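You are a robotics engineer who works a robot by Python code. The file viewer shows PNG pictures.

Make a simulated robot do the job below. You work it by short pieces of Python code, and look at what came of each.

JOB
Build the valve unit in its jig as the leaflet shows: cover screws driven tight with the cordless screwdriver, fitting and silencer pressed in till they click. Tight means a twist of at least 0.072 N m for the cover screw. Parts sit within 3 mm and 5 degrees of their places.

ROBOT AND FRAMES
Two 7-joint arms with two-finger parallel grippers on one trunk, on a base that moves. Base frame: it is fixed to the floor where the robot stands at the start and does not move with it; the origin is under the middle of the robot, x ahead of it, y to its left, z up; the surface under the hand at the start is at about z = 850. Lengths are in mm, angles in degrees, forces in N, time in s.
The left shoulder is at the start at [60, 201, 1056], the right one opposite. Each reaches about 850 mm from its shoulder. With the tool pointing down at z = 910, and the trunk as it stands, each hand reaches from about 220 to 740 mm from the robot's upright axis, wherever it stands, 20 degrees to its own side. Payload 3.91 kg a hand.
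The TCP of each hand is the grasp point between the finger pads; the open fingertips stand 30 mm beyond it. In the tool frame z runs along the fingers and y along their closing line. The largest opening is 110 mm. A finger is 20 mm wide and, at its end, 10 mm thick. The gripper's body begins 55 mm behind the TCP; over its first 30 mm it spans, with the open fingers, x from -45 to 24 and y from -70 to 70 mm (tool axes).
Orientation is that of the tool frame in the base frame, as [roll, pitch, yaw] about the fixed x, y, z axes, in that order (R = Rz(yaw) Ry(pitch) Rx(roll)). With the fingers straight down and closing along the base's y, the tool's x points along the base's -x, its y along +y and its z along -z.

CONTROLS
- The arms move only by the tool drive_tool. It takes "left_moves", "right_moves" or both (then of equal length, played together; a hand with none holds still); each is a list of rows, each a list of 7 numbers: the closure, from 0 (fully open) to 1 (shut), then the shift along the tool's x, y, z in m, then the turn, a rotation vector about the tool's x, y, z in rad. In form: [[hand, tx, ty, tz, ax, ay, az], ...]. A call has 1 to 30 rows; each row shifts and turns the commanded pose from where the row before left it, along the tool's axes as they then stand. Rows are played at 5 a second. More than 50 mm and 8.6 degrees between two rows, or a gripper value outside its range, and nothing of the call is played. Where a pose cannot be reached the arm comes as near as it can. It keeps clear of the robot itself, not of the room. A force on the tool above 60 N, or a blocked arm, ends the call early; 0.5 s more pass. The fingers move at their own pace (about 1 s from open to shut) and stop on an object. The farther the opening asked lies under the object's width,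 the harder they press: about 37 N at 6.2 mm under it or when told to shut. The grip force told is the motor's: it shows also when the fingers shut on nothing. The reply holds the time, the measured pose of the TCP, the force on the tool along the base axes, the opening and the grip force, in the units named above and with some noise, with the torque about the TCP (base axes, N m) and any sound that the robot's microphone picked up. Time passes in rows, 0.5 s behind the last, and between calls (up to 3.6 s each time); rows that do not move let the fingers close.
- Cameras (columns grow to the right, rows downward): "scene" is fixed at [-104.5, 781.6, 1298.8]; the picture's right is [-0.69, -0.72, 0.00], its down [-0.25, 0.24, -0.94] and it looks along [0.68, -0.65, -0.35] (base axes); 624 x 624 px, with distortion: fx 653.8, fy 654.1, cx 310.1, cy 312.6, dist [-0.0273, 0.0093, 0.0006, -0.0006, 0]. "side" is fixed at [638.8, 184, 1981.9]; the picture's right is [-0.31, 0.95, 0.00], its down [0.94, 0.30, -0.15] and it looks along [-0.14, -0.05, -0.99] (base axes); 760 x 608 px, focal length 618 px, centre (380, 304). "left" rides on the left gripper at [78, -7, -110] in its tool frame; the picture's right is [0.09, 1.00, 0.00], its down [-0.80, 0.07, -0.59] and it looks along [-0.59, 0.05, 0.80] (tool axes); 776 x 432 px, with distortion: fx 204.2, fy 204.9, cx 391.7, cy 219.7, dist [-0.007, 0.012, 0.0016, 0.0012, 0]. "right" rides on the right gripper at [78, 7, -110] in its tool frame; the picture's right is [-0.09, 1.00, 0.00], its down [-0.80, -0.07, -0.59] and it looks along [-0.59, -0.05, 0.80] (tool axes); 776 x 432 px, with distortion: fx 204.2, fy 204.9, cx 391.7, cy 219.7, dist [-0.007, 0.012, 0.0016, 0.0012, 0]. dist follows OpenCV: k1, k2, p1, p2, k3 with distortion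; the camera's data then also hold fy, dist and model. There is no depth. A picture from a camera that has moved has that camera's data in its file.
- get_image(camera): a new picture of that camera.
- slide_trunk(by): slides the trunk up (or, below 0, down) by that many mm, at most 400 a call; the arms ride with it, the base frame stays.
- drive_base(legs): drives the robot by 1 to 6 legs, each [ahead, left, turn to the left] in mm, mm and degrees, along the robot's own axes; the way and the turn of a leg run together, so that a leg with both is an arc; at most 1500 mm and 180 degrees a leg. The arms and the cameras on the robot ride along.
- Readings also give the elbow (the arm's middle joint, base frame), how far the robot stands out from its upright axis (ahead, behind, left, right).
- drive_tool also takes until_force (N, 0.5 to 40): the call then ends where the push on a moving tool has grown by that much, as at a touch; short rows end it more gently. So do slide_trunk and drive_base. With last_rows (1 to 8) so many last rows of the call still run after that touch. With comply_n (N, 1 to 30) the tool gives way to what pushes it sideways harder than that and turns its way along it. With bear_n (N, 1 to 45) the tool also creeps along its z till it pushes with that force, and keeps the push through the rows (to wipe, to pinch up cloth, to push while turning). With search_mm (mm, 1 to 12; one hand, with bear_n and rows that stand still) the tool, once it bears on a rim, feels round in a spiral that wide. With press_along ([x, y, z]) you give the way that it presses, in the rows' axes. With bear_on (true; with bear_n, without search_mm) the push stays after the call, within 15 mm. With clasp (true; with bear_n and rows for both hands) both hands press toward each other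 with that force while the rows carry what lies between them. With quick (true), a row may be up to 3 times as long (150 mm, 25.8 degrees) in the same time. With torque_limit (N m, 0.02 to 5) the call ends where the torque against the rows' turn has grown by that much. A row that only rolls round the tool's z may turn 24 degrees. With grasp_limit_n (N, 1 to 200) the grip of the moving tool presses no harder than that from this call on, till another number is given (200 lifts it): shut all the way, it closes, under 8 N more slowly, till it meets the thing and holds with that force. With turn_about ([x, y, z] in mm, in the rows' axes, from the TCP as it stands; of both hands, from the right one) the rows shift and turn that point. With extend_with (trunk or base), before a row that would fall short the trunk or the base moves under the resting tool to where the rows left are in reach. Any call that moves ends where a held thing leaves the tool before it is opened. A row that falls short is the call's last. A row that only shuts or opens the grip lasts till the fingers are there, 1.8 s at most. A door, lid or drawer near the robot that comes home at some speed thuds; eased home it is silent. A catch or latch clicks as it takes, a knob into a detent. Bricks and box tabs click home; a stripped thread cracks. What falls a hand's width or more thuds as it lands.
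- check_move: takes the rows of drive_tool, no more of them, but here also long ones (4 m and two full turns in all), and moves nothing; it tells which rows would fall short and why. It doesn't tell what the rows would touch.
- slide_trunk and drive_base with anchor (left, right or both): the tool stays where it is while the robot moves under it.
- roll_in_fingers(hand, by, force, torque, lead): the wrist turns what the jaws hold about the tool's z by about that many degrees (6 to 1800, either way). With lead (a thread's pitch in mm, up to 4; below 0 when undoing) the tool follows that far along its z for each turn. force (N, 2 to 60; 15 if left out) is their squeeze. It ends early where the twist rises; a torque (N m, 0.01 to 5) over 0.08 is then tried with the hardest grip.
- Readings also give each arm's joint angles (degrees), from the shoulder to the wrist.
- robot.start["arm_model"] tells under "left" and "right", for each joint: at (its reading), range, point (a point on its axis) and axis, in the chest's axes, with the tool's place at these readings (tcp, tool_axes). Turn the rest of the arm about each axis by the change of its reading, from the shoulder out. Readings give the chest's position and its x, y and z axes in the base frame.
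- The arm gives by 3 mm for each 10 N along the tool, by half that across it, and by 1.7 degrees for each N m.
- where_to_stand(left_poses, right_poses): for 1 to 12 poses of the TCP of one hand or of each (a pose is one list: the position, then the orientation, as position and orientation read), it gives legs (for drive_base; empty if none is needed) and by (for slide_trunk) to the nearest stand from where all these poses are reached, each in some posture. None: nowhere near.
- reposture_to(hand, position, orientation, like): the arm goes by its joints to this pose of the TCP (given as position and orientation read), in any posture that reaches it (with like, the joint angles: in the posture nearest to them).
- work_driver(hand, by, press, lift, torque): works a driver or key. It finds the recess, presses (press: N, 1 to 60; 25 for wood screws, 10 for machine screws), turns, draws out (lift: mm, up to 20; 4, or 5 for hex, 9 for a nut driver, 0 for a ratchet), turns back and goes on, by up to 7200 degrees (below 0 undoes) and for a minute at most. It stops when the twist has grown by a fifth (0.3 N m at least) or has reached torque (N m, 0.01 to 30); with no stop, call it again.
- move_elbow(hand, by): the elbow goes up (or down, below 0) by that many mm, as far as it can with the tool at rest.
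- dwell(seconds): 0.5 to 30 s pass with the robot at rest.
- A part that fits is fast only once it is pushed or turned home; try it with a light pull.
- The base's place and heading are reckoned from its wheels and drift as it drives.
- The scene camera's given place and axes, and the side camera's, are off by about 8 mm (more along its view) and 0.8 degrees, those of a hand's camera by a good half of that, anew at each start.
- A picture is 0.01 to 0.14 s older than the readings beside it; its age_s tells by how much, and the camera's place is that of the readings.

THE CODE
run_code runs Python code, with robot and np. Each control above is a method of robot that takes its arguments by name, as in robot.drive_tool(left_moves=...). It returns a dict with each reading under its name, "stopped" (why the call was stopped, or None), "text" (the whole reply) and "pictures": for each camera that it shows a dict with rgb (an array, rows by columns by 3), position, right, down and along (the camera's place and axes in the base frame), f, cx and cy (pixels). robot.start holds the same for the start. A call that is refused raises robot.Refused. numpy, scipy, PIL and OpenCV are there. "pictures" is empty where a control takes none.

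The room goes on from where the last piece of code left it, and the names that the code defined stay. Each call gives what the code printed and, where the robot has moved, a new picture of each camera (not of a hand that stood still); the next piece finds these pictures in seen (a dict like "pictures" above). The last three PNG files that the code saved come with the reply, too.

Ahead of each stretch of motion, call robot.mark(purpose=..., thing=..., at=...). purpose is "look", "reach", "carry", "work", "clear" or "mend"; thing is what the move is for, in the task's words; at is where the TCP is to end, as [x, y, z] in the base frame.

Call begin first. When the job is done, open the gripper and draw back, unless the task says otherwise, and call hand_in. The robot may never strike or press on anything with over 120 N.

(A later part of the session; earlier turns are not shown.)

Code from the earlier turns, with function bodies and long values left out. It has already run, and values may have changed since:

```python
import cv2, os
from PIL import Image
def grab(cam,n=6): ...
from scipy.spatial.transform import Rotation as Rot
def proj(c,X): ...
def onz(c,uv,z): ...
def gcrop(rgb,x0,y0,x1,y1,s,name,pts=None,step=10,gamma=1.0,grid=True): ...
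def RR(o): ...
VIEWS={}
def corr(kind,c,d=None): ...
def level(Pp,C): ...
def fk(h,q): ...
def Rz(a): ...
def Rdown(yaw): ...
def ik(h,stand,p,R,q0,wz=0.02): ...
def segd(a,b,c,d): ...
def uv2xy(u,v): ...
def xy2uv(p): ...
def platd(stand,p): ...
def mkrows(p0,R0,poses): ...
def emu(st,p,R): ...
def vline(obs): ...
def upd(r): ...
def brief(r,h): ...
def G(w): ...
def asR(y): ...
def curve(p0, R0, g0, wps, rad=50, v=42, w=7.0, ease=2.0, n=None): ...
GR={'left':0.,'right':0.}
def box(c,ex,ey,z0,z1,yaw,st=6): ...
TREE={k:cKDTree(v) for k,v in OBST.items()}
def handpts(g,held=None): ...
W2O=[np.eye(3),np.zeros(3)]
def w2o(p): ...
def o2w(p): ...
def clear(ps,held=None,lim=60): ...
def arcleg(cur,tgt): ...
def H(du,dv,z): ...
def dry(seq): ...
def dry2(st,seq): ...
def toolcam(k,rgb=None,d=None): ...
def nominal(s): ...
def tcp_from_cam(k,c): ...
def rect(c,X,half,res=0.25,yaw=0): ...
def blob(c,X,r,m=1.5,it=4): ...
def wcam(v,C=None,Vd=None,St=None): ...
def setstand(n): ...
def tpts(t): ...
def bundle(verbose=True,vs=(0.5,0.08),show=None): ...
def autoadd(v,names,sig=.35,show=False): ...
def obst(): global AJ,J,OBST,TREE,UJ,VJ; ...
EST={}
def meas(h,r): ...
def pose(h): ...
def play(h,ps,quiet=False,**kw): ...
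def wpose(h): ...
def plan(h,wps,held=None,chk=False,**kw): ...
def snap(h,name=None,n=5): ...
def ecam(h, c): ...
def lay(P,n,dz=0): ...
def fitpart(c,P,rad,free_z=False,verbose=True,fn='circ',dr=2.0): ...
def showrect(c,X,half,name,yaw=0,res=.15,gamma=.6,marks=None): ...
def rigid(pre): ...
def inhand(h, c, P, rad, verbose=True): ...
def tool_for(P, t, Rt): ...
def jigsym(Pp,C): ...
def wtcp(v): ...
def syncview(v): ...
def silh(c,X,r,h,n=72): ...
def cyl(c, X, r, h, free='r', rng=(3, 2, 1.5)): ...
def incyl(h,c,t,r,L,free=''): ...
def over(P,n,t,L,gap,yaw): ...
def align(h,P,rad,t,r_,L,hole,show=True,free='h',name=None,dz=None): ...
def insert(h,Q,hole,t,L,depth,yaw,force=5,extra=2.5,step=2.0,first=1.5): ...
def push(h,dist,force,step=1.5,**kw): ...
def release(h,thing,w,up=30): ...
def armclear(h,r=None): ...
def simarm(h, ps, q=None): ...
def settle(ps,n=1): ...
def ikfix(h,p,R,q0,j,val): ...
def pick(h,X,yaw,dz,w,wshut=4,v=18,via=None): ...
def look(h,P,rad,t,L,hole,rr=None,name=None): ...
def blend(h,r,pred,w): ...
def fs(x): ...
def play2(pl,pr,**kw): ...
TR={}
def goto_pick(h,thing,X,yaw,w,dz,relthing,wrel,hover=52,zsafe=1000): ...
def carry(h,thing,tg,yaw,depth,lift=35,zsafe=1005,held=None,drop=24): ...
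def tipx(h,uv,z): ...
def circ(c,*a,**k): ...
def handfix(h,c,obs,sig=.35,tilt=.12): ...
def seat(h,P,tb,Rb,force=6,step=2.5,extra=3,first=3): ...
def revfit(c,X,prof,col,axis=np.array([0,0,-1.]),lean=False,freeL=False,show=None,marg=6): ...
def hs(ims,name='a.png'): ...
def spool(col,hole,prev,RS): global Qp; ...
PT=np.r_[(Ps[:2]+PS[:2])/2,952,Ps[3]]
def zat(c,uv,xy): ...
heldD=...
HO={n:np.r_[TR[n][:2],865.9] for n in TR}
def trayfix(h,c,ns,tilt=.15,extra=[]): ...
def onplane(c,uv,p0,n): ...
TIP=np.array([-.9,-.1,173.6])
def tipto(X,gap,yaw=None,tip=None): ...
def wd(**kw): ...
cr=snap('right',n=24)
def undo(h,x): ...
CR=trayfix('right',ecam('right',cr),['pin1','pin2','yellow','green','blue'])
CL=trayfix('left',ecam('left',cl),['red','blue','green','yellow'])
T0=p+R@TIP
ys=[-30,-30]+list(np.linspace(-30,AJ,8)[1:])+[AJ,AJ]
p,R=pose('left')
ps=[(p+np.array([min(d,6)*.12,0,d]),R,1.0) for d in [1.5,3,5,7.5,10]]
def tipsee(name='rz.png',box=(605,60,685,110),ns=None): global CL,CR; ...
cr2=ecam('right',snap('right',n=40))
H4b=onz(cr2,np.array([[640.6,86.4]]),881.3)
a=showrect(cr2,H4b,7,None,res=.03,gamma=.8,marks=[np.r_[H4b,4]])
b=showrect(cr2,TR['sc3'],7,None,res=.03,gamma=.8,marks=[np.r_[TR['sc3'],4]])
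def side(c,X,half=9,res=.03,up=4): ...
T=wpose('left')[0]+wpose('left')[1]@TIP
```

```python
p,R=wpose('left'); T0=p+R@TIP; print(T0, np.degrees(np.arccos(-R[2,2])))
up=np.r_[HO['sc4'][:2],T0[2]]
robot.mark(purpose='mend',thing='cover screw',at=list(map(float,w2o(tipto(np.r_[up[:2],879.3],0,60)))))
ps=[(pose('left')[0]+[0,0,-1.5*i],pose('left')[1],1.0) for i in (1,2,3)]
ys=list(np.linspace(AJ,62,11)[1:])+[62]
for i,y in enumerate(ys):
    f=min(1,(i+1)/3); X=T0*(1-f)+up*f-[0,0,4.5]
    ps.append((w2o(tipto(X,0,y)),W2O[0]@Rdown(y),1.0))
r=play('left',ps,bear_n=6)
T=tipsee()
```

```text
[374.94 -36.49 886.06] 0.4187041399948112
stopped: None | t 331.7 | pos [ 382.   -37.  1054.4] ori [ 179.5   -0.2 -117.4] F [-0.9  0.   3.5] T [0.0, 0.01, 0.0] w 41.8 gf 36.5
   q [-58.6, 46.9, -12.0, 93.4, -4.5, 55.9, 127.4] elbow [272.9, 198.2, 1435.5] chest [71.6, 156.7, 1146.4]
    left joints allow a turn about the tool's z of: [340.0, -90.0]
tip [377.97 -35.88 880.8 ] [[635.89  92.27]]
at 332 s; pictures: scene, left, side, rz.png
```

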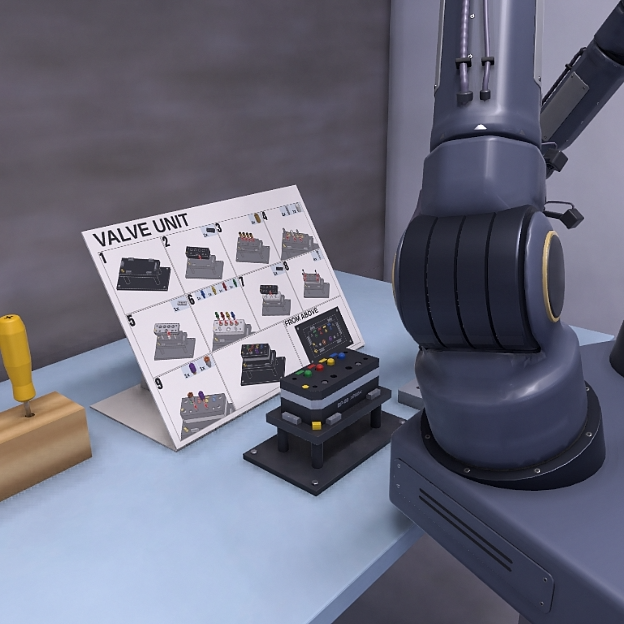

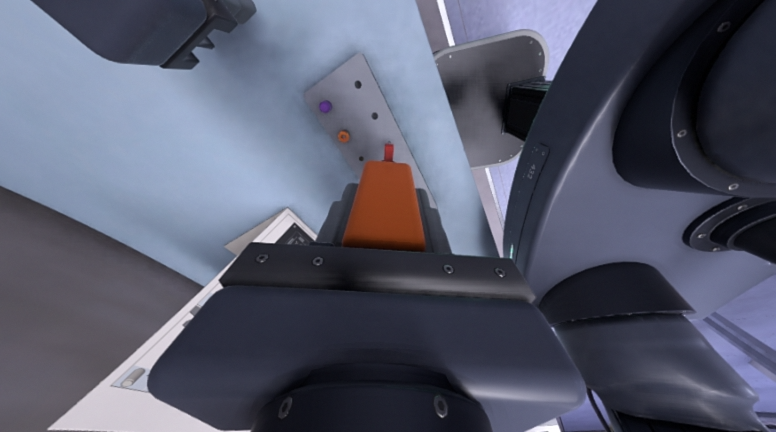

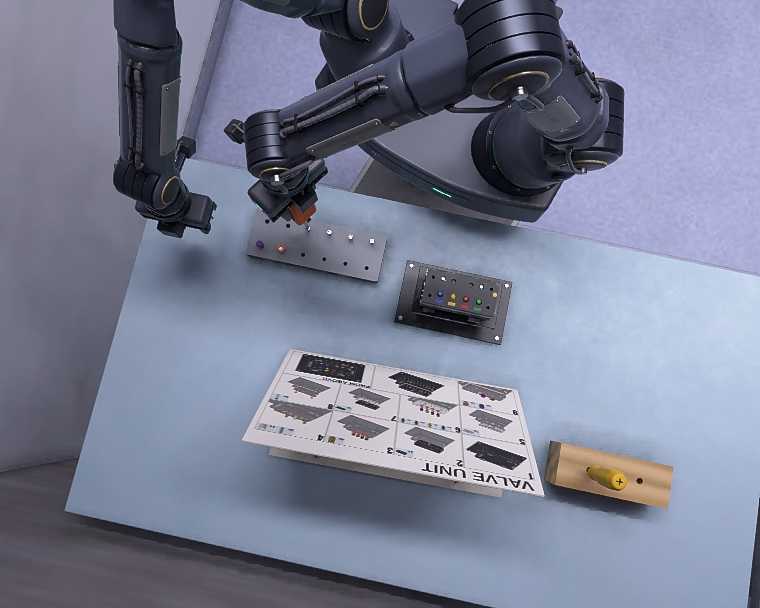

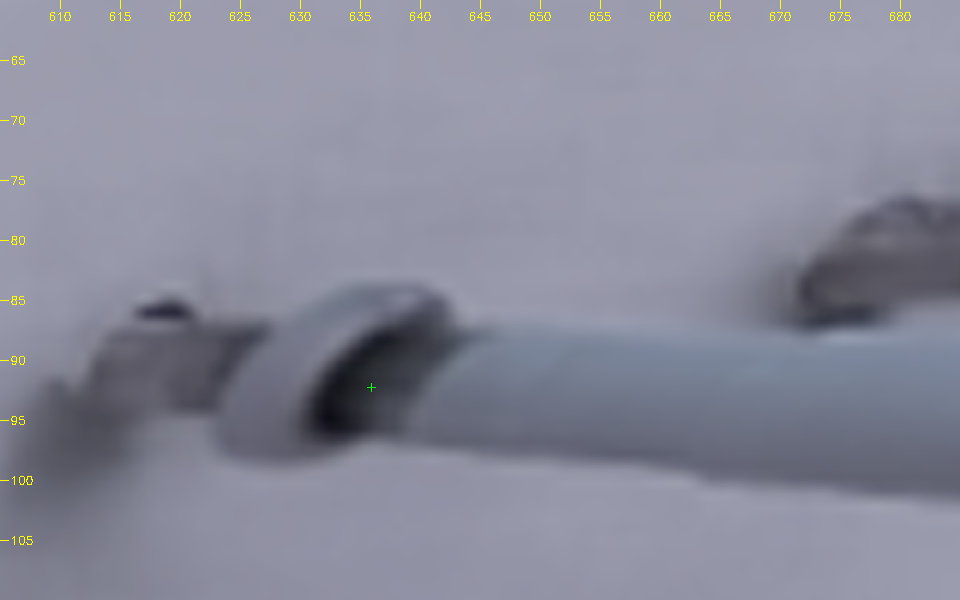

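```python
Hn=onz(CR,np.array([[635.3,91.]]),881.6); print(Hn)
d=np.r_[HO['sc4'][:2]-Hn[:2],0]*.7; print(d)
p,R=pose('left')
robot.mark(purpose='carry',thing='cover screw',at=list(map(float,p+[0,0,9])))
ps=[(p+d*f+[0,0,z],R,1.0) for f,z in [(.5,0.3),(1,1),(1,2.5),(1,4.5),(1,7),(1,9.5),(1,12)]]
r=play('left',ps)
T=tipsee()
```

```text
[377.14 -37.68 881.6 ]
[-0.33  0.76  0.  ]
stopped: None | t 334.1 | pos [ 381.6  -36.1 1063.6] ori [ 179.5   -0.2 -117.5] F [ 0.1  0.5 -3.1] T [0.0, 0.02, -0.01] w 41.8 gf 37.3
   q [-58.9, 45.9, -12.1, 92.9, -4.7, 57.5, 127.3] elbow [269.2, 204.9, 1439.8] chest [71.8, 156.7, 1146.4]
    left joints allow a turn about the tool's z of: [340.0, -90.0]
tip [377.62 -35.06 891.82] [[654.24  92.63]]
at 334 s; pictures: scene, left, side, rz.png
```

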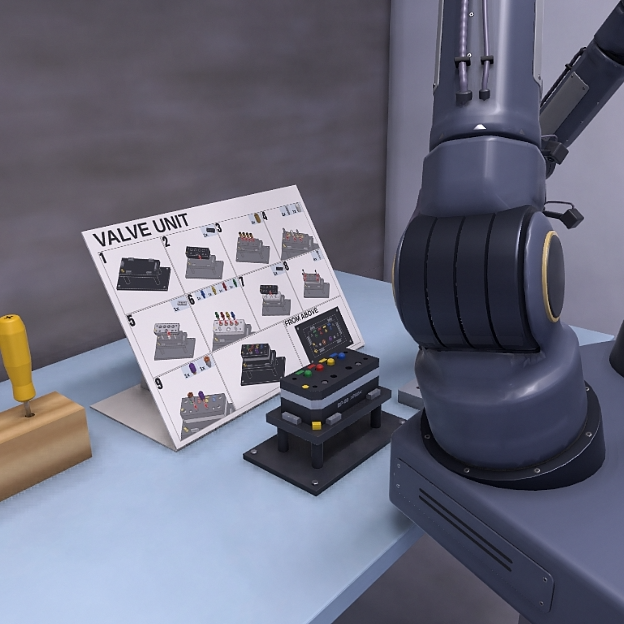

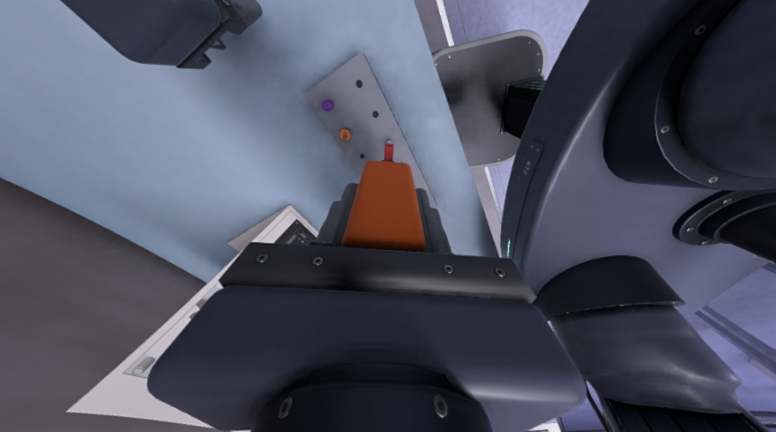

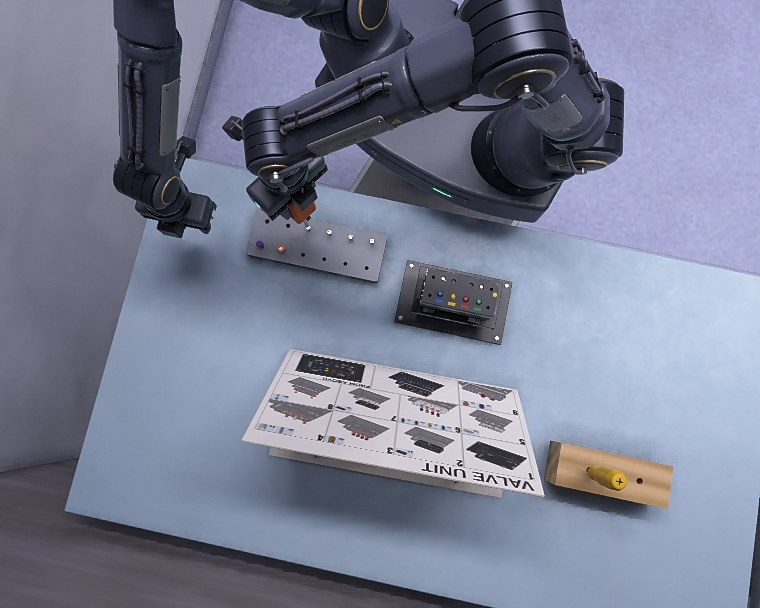

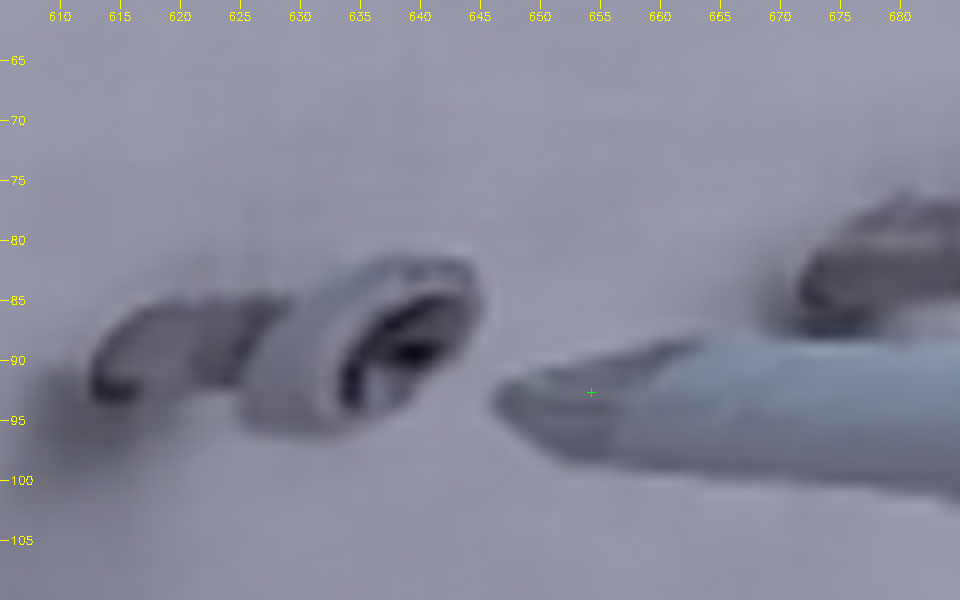

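```python
cl=snap('left',n=20); cr=snap('right',n=20)
p,R=meas('left',robot.get_image(camera='left')) if False else (None,None)
rs=[robot.get_image(camera='left') for i in range(10)]
print(np.mean([r['left_position'] for r in rs],0),np.mean([r['left_orientation'] for r in rs],0) ,np.std([r['left_position'] for r in rs],0)) if 'left_position' in rs[0] else print(rs[0].keys())
CL=ecam('left',cl)
gcrop(cl['rgb'],300,50,440,180,7,'lz.png',pts=proj(CL,[HO['pin1'],HO['pin2'],HO['yellow'],TR['fit'],TR['sil'],TR['sc4']]))
CL=trayfix('left',CL,['pin1','pin2','yellow'])
CR=trayfix('right',ecam('right',cr),['pin1','pin2','yellow','green','blue'])
p,R=wpose('left'); T=p+R@TIP; print(p,R[:,2],'tip',T,proj(CR,T),onz(CR,np.array([[646,93.5]]),T[2]))
print('head',onz(CR,np.array([[638.1,88.8]]),881.8))
```

```text
dict_keys(['stopped', 'text', 'taken', 'pictures'])
hand fix [ 0.46 -1.42 -0.94 -0.02 -0.01  0.03] res [-0.1 -0.2  0.   0.1  0.1 -0. ]
hand fix [-0.02 -0.   -0.19  0.04 -0.02 -0.01] res [-0.2  0.   0.1 -0.   0.3 -0.1 -0.4  0.1  0.2  0.1]
[ 379.2   -37.4  1064.48] [-0.01  0.   -1.  ] tip [378.1  -36.56 890.88] [[649.8   93.45]] [378.07 -38.98 890.88]
head [375.87 -37.03 881.8 ]
at 334 s; pictures: lz.png
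```

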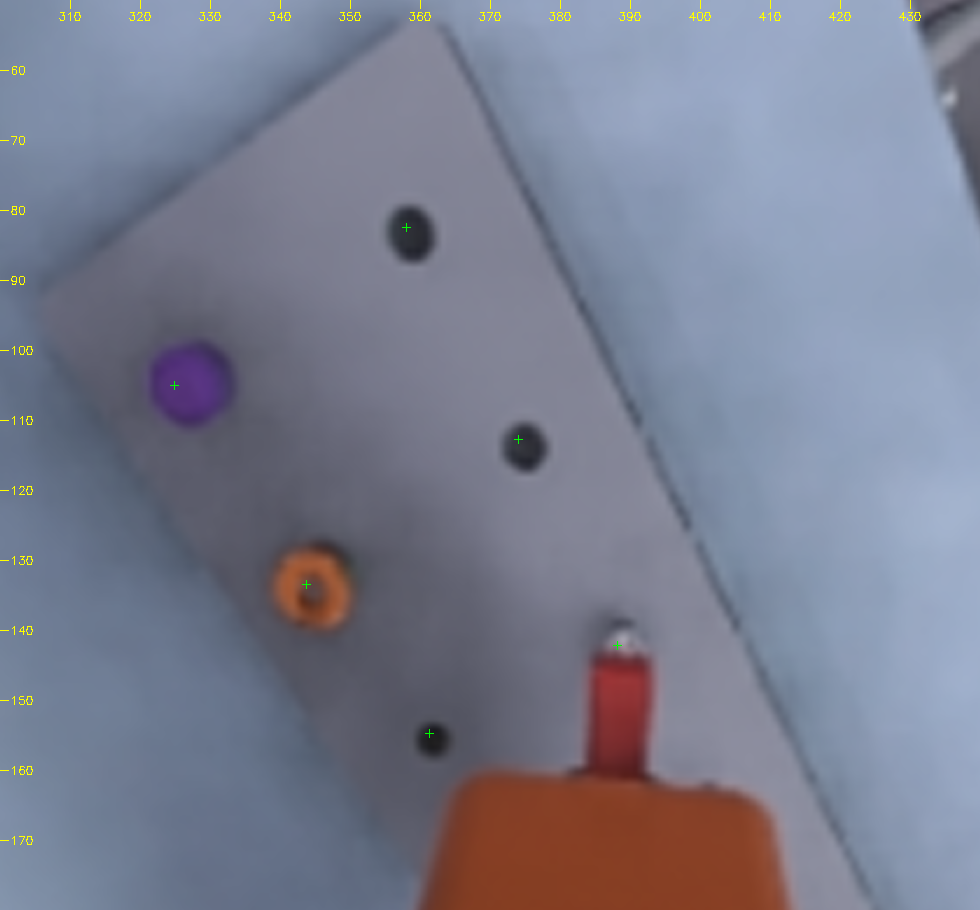

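```python
print(list(TREE.keys()) if isinstance(TREE,dict) else type(TREE))
print(G(30),G(18),G(4),G(2))
```

```text
['leaflet', 'jig', 'tray', 'block', 'yellowdrv', 'wall']
0.7272727272727273 0.8363636363636364 0.9636363636363636 0.9818181818181818
at 334 s; pictures: none, as the robot has not moved
```

```python
p,R=pose('left'); EST['left']=(np.r_[p[:2],1062.5],R)
pL=wpose('left')[0]
PARK=np.array([415,470,1165.])
pl=plan('left',[(pL+[0,0,25],62,1.0,0),(pL+[0,5,105],50,1.0,60),(np.array([400,200,1170.]),20,1.0,80),(PARK,AJ,1.0)],heldD,chk=True,v=44)
YS=95.8
X=np.array([375.9,-37,881.8]); pR=wpose('right')[0]
pr=plan('right',[(np.array([425,-150,965.]),45,G(26),50),(np.array([378,-45,958.]),YS,G(20),25),(X+[0,0,50],YS,G(20))],chk=True,v=30)
print(len(pl),len(pr))
print(robot.where_to_stand(right_poses=[list(map(float,np.r_[w2o(lay(PT,n,45)),Rot.from_matrix(W2O[0]@Rdown(YS)).as_euler('xyz',degrees=True)])) for n in ('s1','s2','s3','s4')])['text'])
```

```text
16 rows; clear {'tray': (6, 0), 'table': (49, 0), 'jig': (36, 10)}
every row is in reach
16 rows; clear {'tray': (12, 15), 'table': (55, 15)}
right hand would fall short: row 9, 10, 11, 12, 13, 14, 15, 16 (row 9: the arm would meet the other arm; short by 15.0 mm and 7.0 degrees; the last pose is in reach with the trunk moved by -450.0 mm; with extend_with the robot looks for a place from which the rows are in reach)
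16 16
legs: [[-225.0, 300.0, 0.0]]
by: 0.0
at 334 s; pictures: scene, side
```

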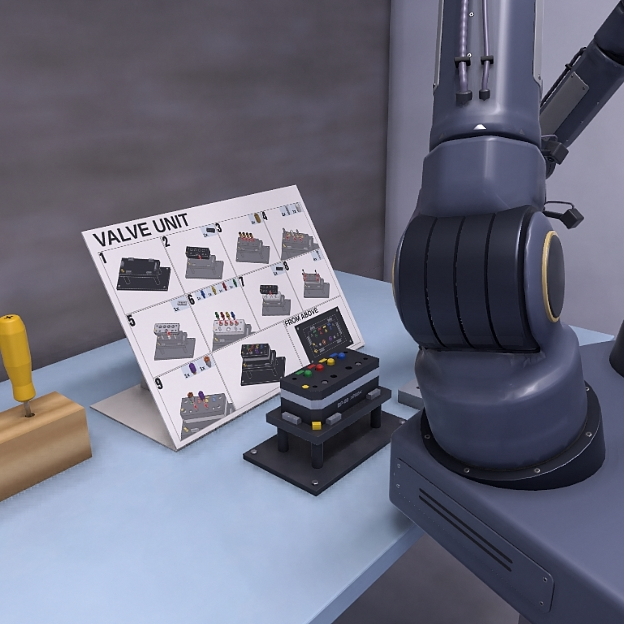

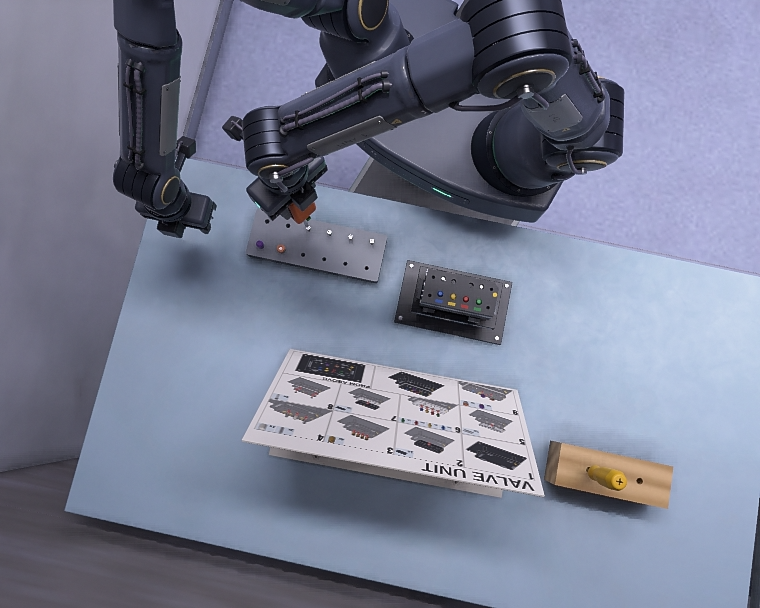

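```python
def chk2(park,yaw,names,yl=AJ):
    L=[(w2o(pL+[0,0,100]),W2O[0]@Rdown(50),1.0),(w2o(park),W2O[0]@Rdown(yl),1.0)]
    Rr=[(pose('right')[0],pose('right')[1],G(20))]*2+[(w2o(X+[0,0,50]),W2O[0]@Rdown(yaw),G(20)),(w2o(X+[0,0,24]),W2O[0]@Rdown(yaw),G(20)),(w2o(X+[0,60,150]),W2O[0]@Rdown(yaw),G(20))]
    for n in names: Rr+=[(w2o(lay(PT,n,70)),W2O[0]@Rdown(yaw),G(20)),(w2o(lay(PT,n,32)),W2O[0]@Rdown(yaw),G(20))]
    L+=[L[-1]]*(len(Rr)-len(L))
    print(park,yaw,robot.check_move(left_moves=mkrows(*pose('left'),L),right_moves=mkrows(*pose('right'),Rr))['text'])
for yaw in (YS,50,AJ):
    for park in (PARK,np.array([400,560,1165.])): chk2(park,yaw,['s1','s2','s3','s4'])
```

```text
[ 415.  470. 1165.] 95.8 every row is in reach
[ 400.  560. 1165.] 95.8 every row is in reach
[ 415.  470. 1165.] 50 every row is in reach
[ 400.  560. 1165.] 50 every row is in reach
[ 415.  470. 1165.] 5.831394783585807 every row is in reach
[ 400.  560. 1165.] 5.831394783585807 every row is in reach
at 334 s; pictures: scene, side
```

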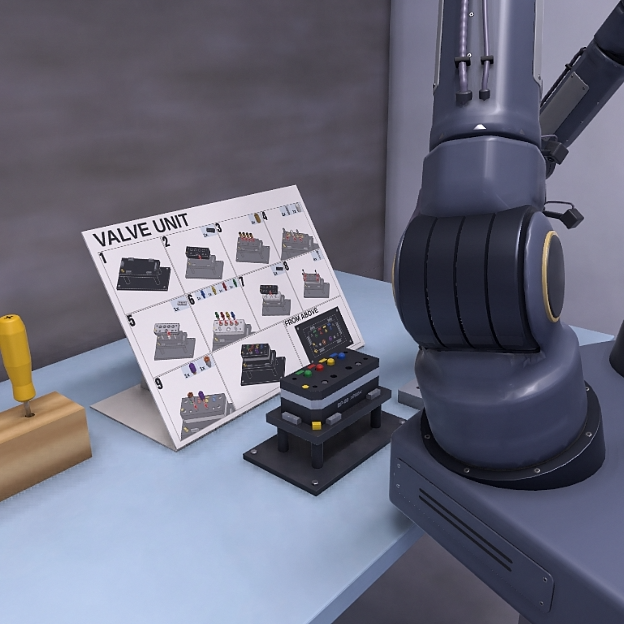

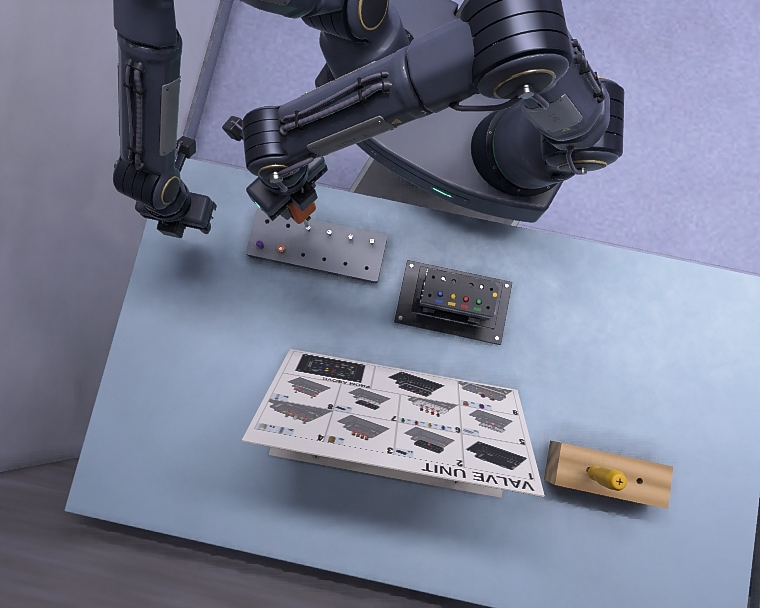

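```python
pr2=[(pose('right')[0],pose('right')[1],GR['right'])]*4+settle(pr)
pl2=pl+[pl[-1]]*(len(pr2)-len(pl))
t=robot.check_move(left_moves=mkrows(*pose('left'),pl2),right_moves=mkrows(*pose('right'),pr2))['text']; print(t)
if 'every row' in t:
    robot.mark(purpose='reach',thing='cover screw',at=list(map(float,w2o(X+[0,0,24]))))
    r=play2(pl2,pr2)
    c=ecam('right',snap('right'))
    pts=np.array([HO[k] for k in ('pin1','pin2','yellow','green','blue','red')]+[X,TR['sc3'],TR['fit'],TR['sil']])
    gcrop(c['rgb'],250,0,540,260,4,'rz.png',pts=proj(c,pts))
```

```text
every row is in reach
stopped: None | t 339.1 | pos [ 418.9  472.3 1167.5] ori [-179.8    0.3 -174. ] F [ 0.1  0.4 -3.5] T [0.0, 0.0, -0.02] w 41.8 gf 36.7
   q [-28.8, -19.1, -38.7, 113.7, -32.2, 79.5, 15.1] elbow [114.7, 518.4, 1429.4] chest [72.3, 159.5, 1146.8]
    left joints allow a turn about the tool's z of: [220.0, -170.0] / right joints allow a turn about the tool's z of: [330.0, -140.0]
stopped: None | t 339.1 | pos [381.5 -35.9 932.7] ori [179.6   0.1 -83.9] F [-0.1  0.1 -0.6] T [-0.03, 0.02, 0.02] w 20.1 gf 0.0
   q [-11.4, 38.2, 2.8, 126.1, -47.0, 29.5, -50.6] elbow [276.7, -142.9, 1412.0] chest [72.3, 159.5, 1146.8]
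    left joints allow a turn about the tool's z of: [220.0, -170.0] / right joints allow a turn about the tool's z of: [330.0, -140.0]
at 339 s; pictures: scene, right, left, side, rz.png
```

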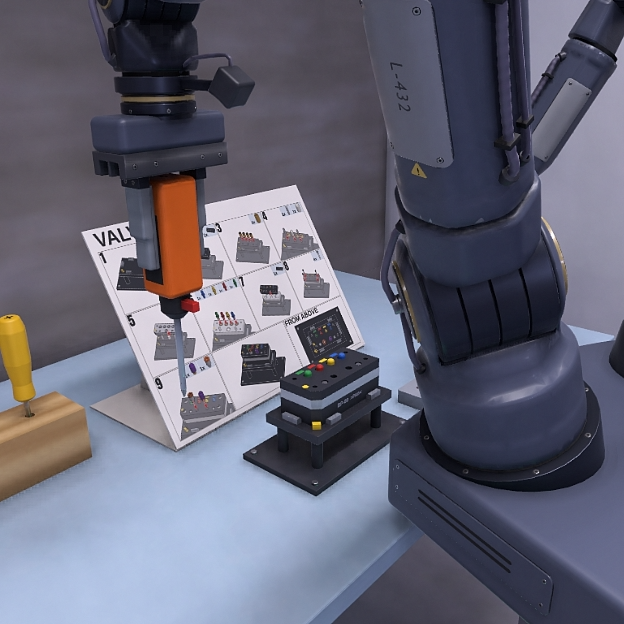

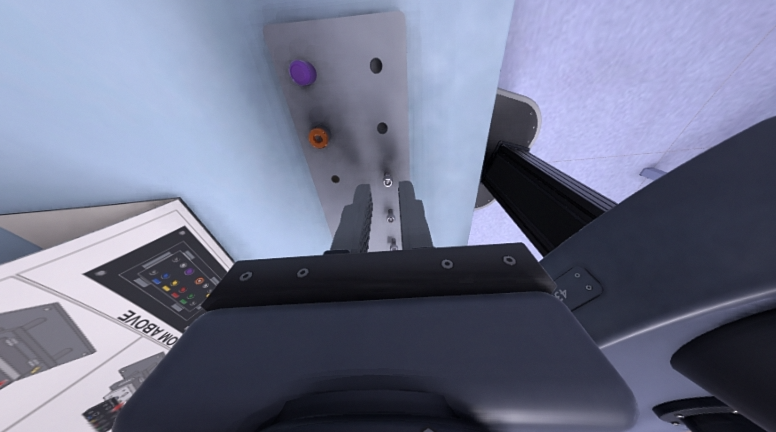

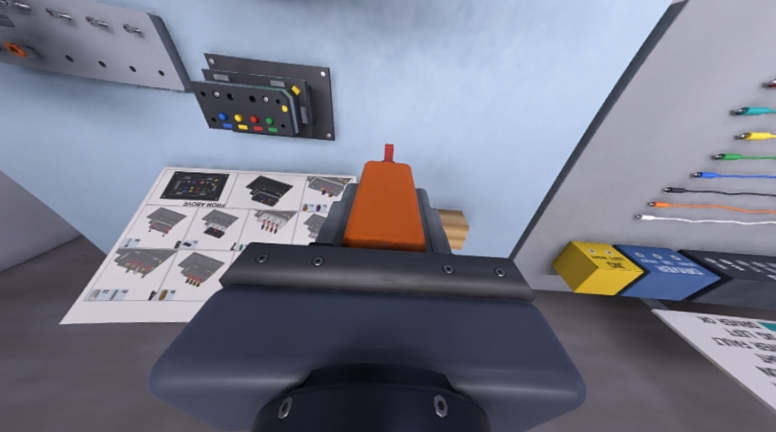

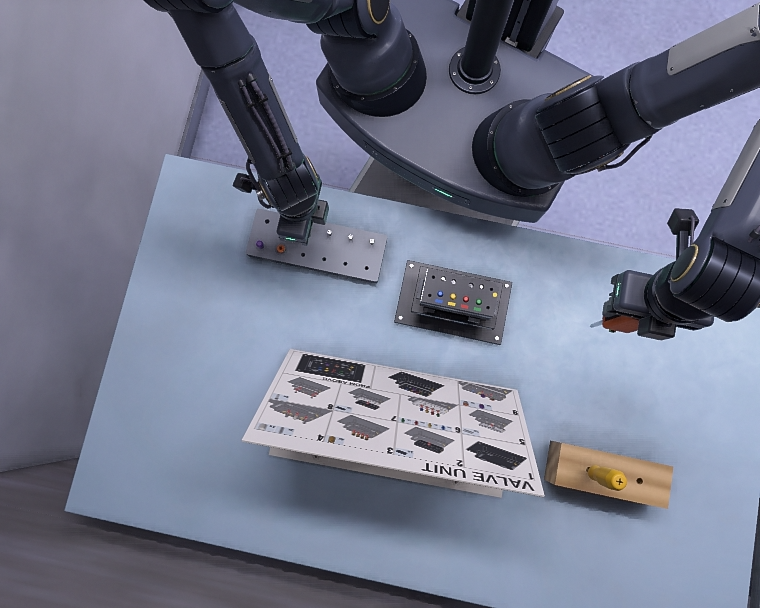

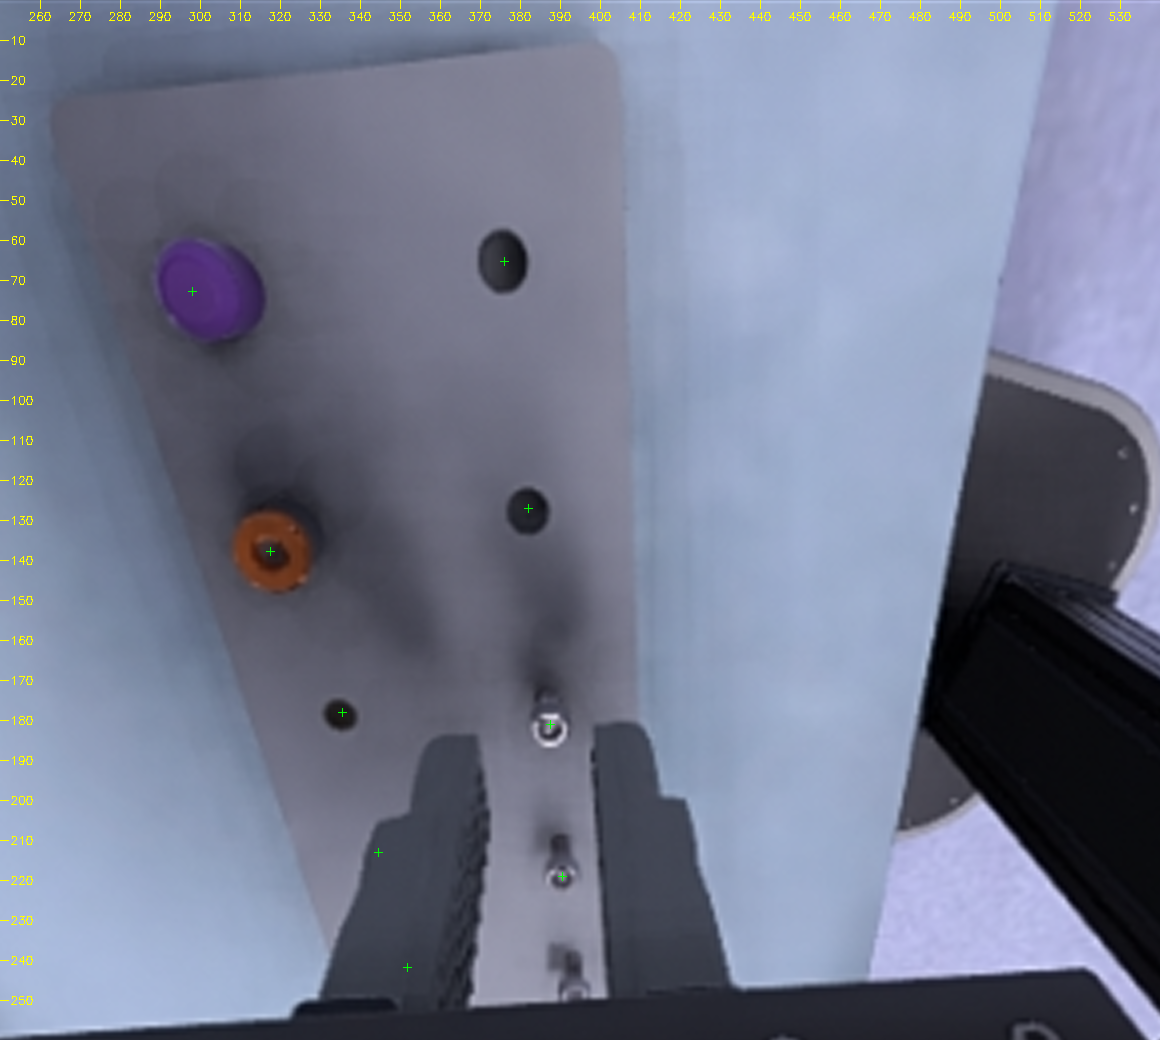

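```python
c=trayfix('right',ecam('right',snap('right',n=10)),['pin1','pin2','yellow'])
gcrop(c['rgb'],370,160,410,230,14,'rz.png',step=5,pts=proj(c,[X,HO['sc4'],TR['sc3']]))
print(onz(c,np.array([[387.2,181.8]]),881.8),wpose('right'))
```

```text
hand fix [-0.17 -0.26 -1.29  0.01 -0.01  0.04] res [-0.1 -0.3  0.   0.1  0.   0.1]
[376.   -37.13 881.8 ] (array([377.61, -36.34, 931.14]), array([[ 0.1 , -0.99, -0.  ],
       [-0.99, -0.1 ,  0.  ],
       [-0.  ,  0.  , -1.  ]]))
at 339 s; pictures: rz.png
```

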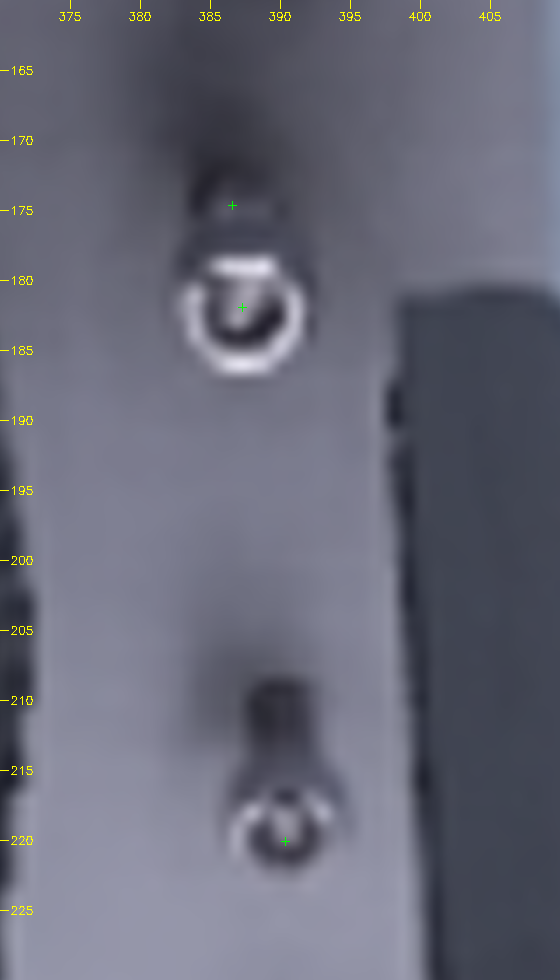

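```python
X=np.array([376.2,-37.1,881.8])
r=pick('right',X,YS,24,20,wshut=4)
c=ecam('right',snap('right',n=10)); p,R=wpose('right'); print(p)
gcrop(c['rgb'],355,150,415,230,12,'rz.png',step=5,pts=proj(c,[X,HO['sc4']]),gamma=.7)
```

```text
4 rows; clear {'tray': (1, 2), 'table': (29, 3)}
stopped: None | t 341.2 | pos [379.6 -36.9 909.3] ori [179.5   0.1 -83.9] F [-0.4  0.4  2.3] T [0.04, -0.01, 0.01] w 7.7 gf 27.9
   q [-12.5, 42.6, -0.7, 126.0, -50.9, 24.9, -47.5] elbow [297.0, -135.1, 1398.1] chest [72.2, 159.6, 1146.9]
    right joints allow a turn about the tool's z of: [330.0, -140.0]
[376.37 -36.95 907.02]
at 341 s; pictures: scene, right, side, rz.png
```

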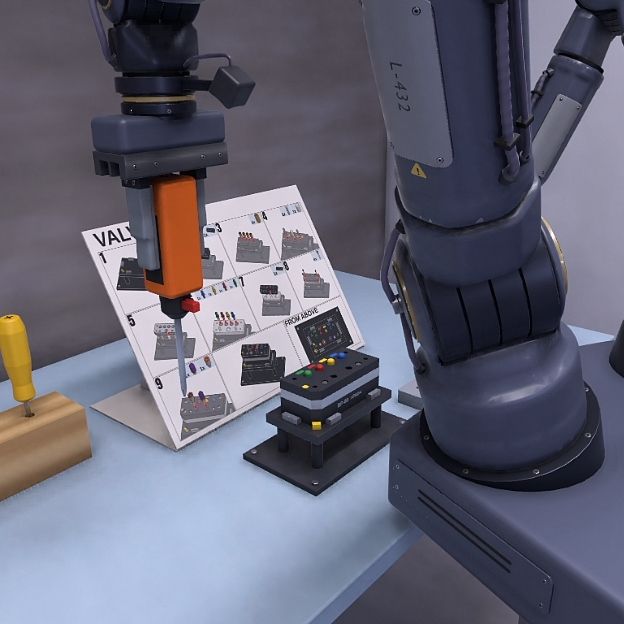

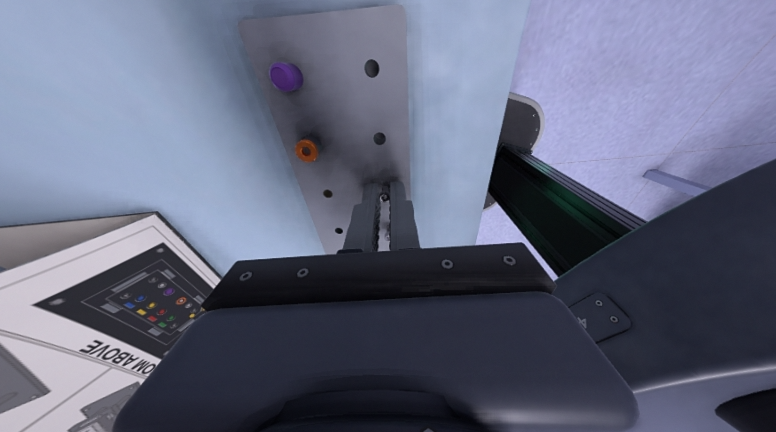

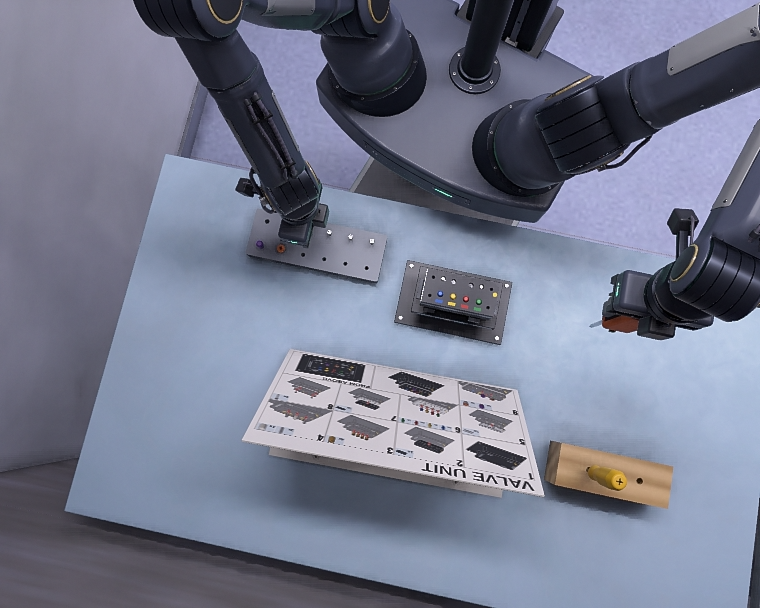

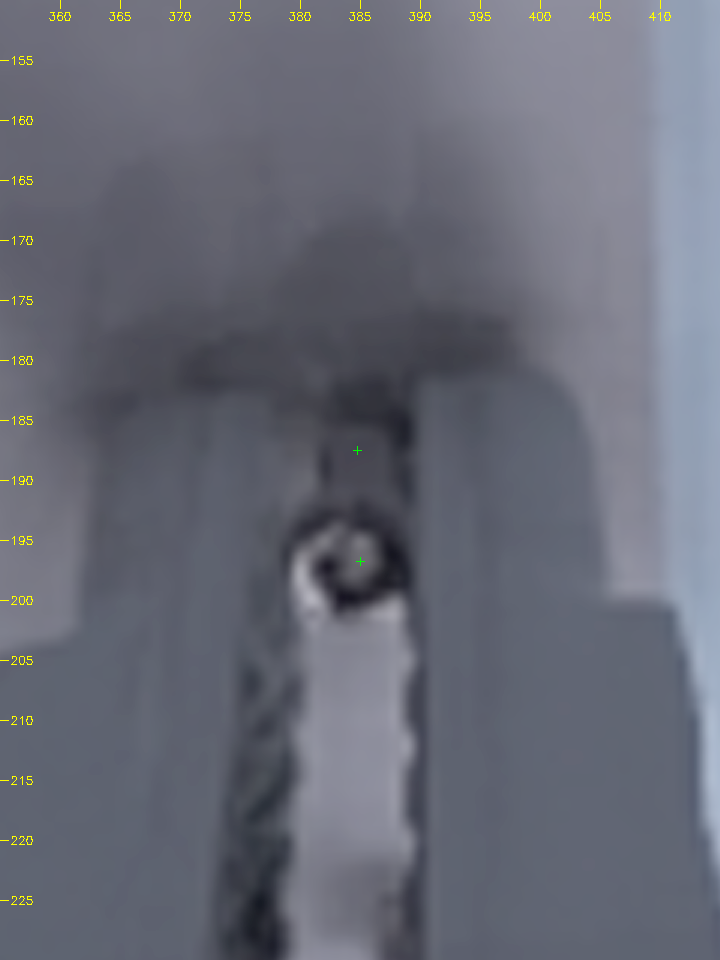

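```python
PC=np.array([421.0,258.5,952,95.8])
t=np.array([0,-.4,25.5]); LS=33.5
heldS=np.array([[0,0,z] for z in np.arange(25,60,2.)])
tg=over(PC,'s3',t,LS,7,YS); print(tg)
def carryS(thing,tg,yaw,depth,held):
    p0=wpose('right')[0]; g=GR['right']
    robot.mark(purpose='carry',thing=thing,at=list(map(float,w2o(tg-[0,0,depth]))))
    z=tg[2]+22; d=tg[:2]-p0[:2]; u=d/np.linalg.norm(d)
    W=[(p0+[0,0,24],yaw,g,0),(p0+[0,0,70],yaw,g,35),(np.r_[p0[:2]+u*max(35,min(110,np.linalg.norm(d)-150)),z],yaw,g,60),(np.r_[tg[:2],z],yaw,g,16),(tg,yaw,g)]
    return play('right',settle(plan('right',W,held,v=36),2))
r=carryS('cover screw',tg,YS,31,heldS)
c=ecam('right',snap('right',n=10)); p,R=wpose('right'); print(p)
gcrop(c['rgb'],310,40,460,230,5,'rz.png',pts=proj(c,[lay(PC,n) for n in ('s1','s2','s3','s4','p1','p2','d1','d2','dot')]+[p+R@(t+[0,0,LS])]),gamma=.6)
```

```text
[ 431.47  309.82 1018.  ]
15 rows; clear {'tray': (1, 0), 'table': (9, 0), 'jig': (6, 14)}
stopped: None | t 344.8 | pos [ 433.1  310.1 1019.3] ori [179.5   0.  -83.9] F [ 0.2 -0.4 -1.5] T [-0.02, -0.01, -0.02] w 7.7 gf 27.3
   q [-47.7, 62.7, 18.0, 77.8, -29.4, 62.8, -31.1] elbow [317.1, 55.5, 1366.5] chest [72.4, 159.5, 1146.0]
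    right joints allow a turn about the tool's z of: [250.0, -160.0]
[ 431.42  310.04 1018.91]
at 345 s; pictures: scene, right, side, rz.png
```

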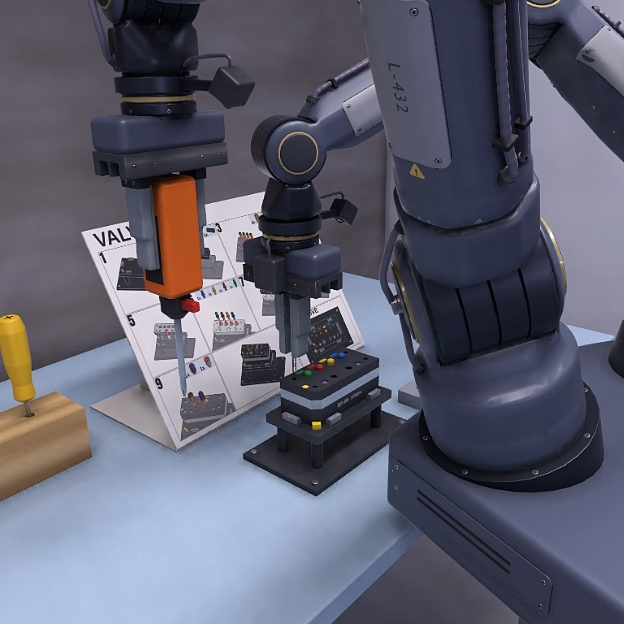

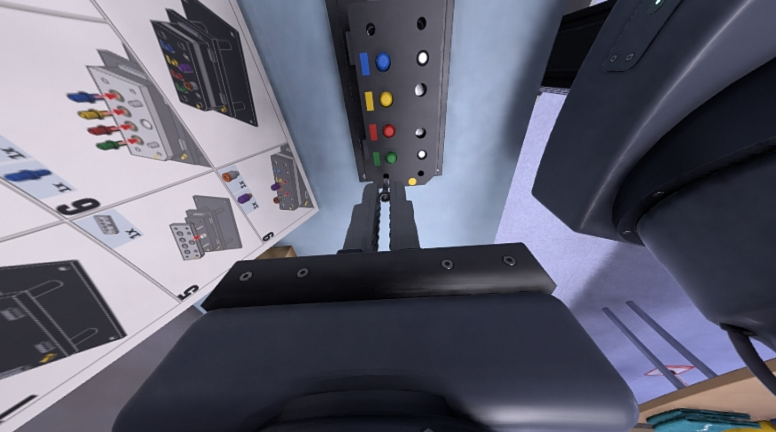

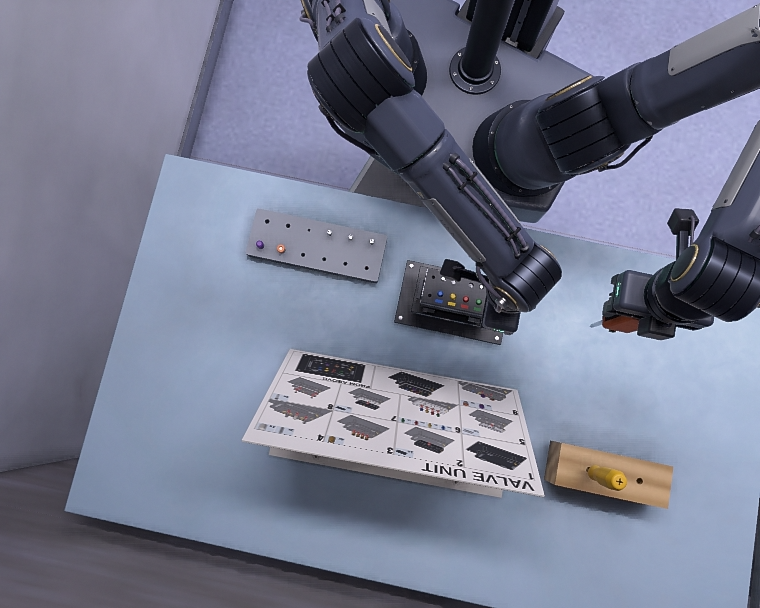

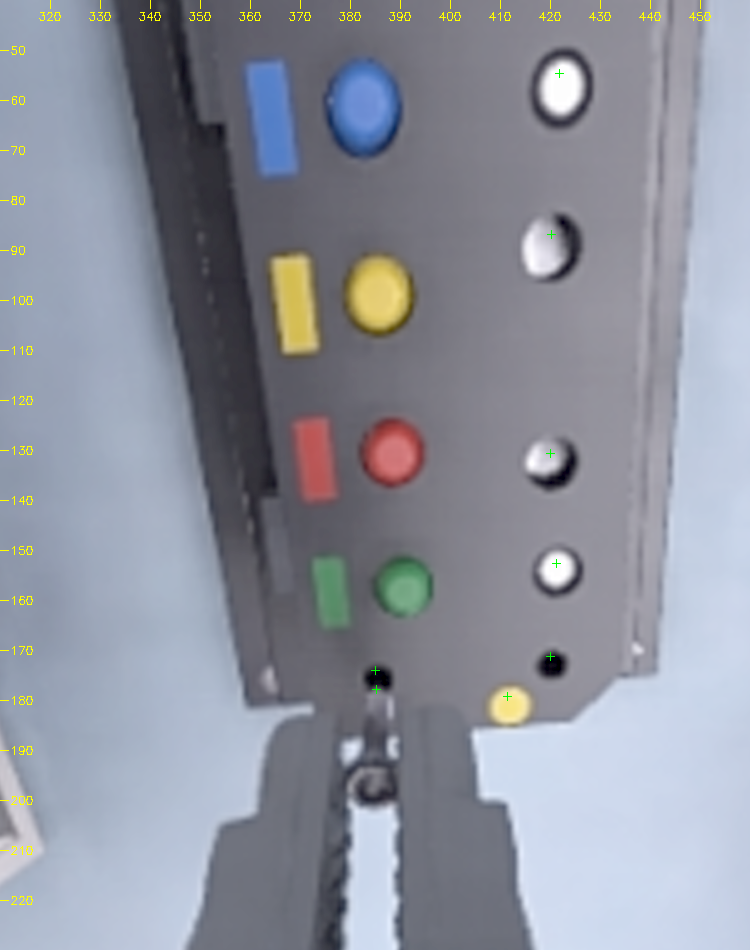

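```python
RC2={'s1':2.85,'s2':2.85,'s4':2.85,'d1':4.2,'d2':4.2,'p1':4,'p2':4,'dot':4}
c=ecam('right',snap('right',n=16)); Q,ob=fitpart(c,PC,RC2,free_z=True); p,R=wpose('right')
print('Q-PC',Q-PC)
hd=tipx('right',np.array([[384.4,197.0]]),25.5); print('head',hd)
a=gcrop(c['rgb'],372,165,398,207,20,None,step=5,pts=proj(c,[lay(Q,'s3'),p+R@(t+[0,0,LS])]),gamma=.7)
Image.fromarray(a).save('rz.png')
cs=corr('scene',grab('scene',16)); u=proj(cs,[p+R@t,p+R@(t+[0,0,LS]),lay(PC,'s3')]); print(u)
gcrop(cs['rgb'],u[0,0]-22,u[0,1]-15,u[0,0]+22,u[0,1]+42,15,'sz.png',step=5,pts=u,gamma=.6)
cl=ecam('left',snap('left',n=16)); u=proj(cl,[p+R@t,p+R@(t+[0,0,LS]),lay(PC,'s3')]); print(u)
gcrop(cl['rgb'],u[0,0]-30,u[0,1]-35,u[0,0]+35,u[0,1]+25,13,'lz.png',step=5,pts=u,gamma=.6)
```

```text
pose [420.58 260.13 952.11  95.95] | px res {'s1': (0.1, 2.8), 's2': (0.2, 2.8), 's4': (0.1, 2.4), 'd1': (0.3, 3.1), 'd2': (0.5, 3.1), 'p1': (0.3, 4.2), 'p2': (0.2, 4.1), 'dot': (0.4, 3.8)}
Q-PC [-0.42  1.63  0.11  0.15]
head [-0.21 -0.4  25.5 ]
[[292.88 346.62]
 [293.53 372.33]
 [293.68 378.18]]
[[267.52 133.06]
 [278.76 127.4 ]
 [281.   126.33]]
at 345 s; pictures: rz.png, sz.png, lz.png
```

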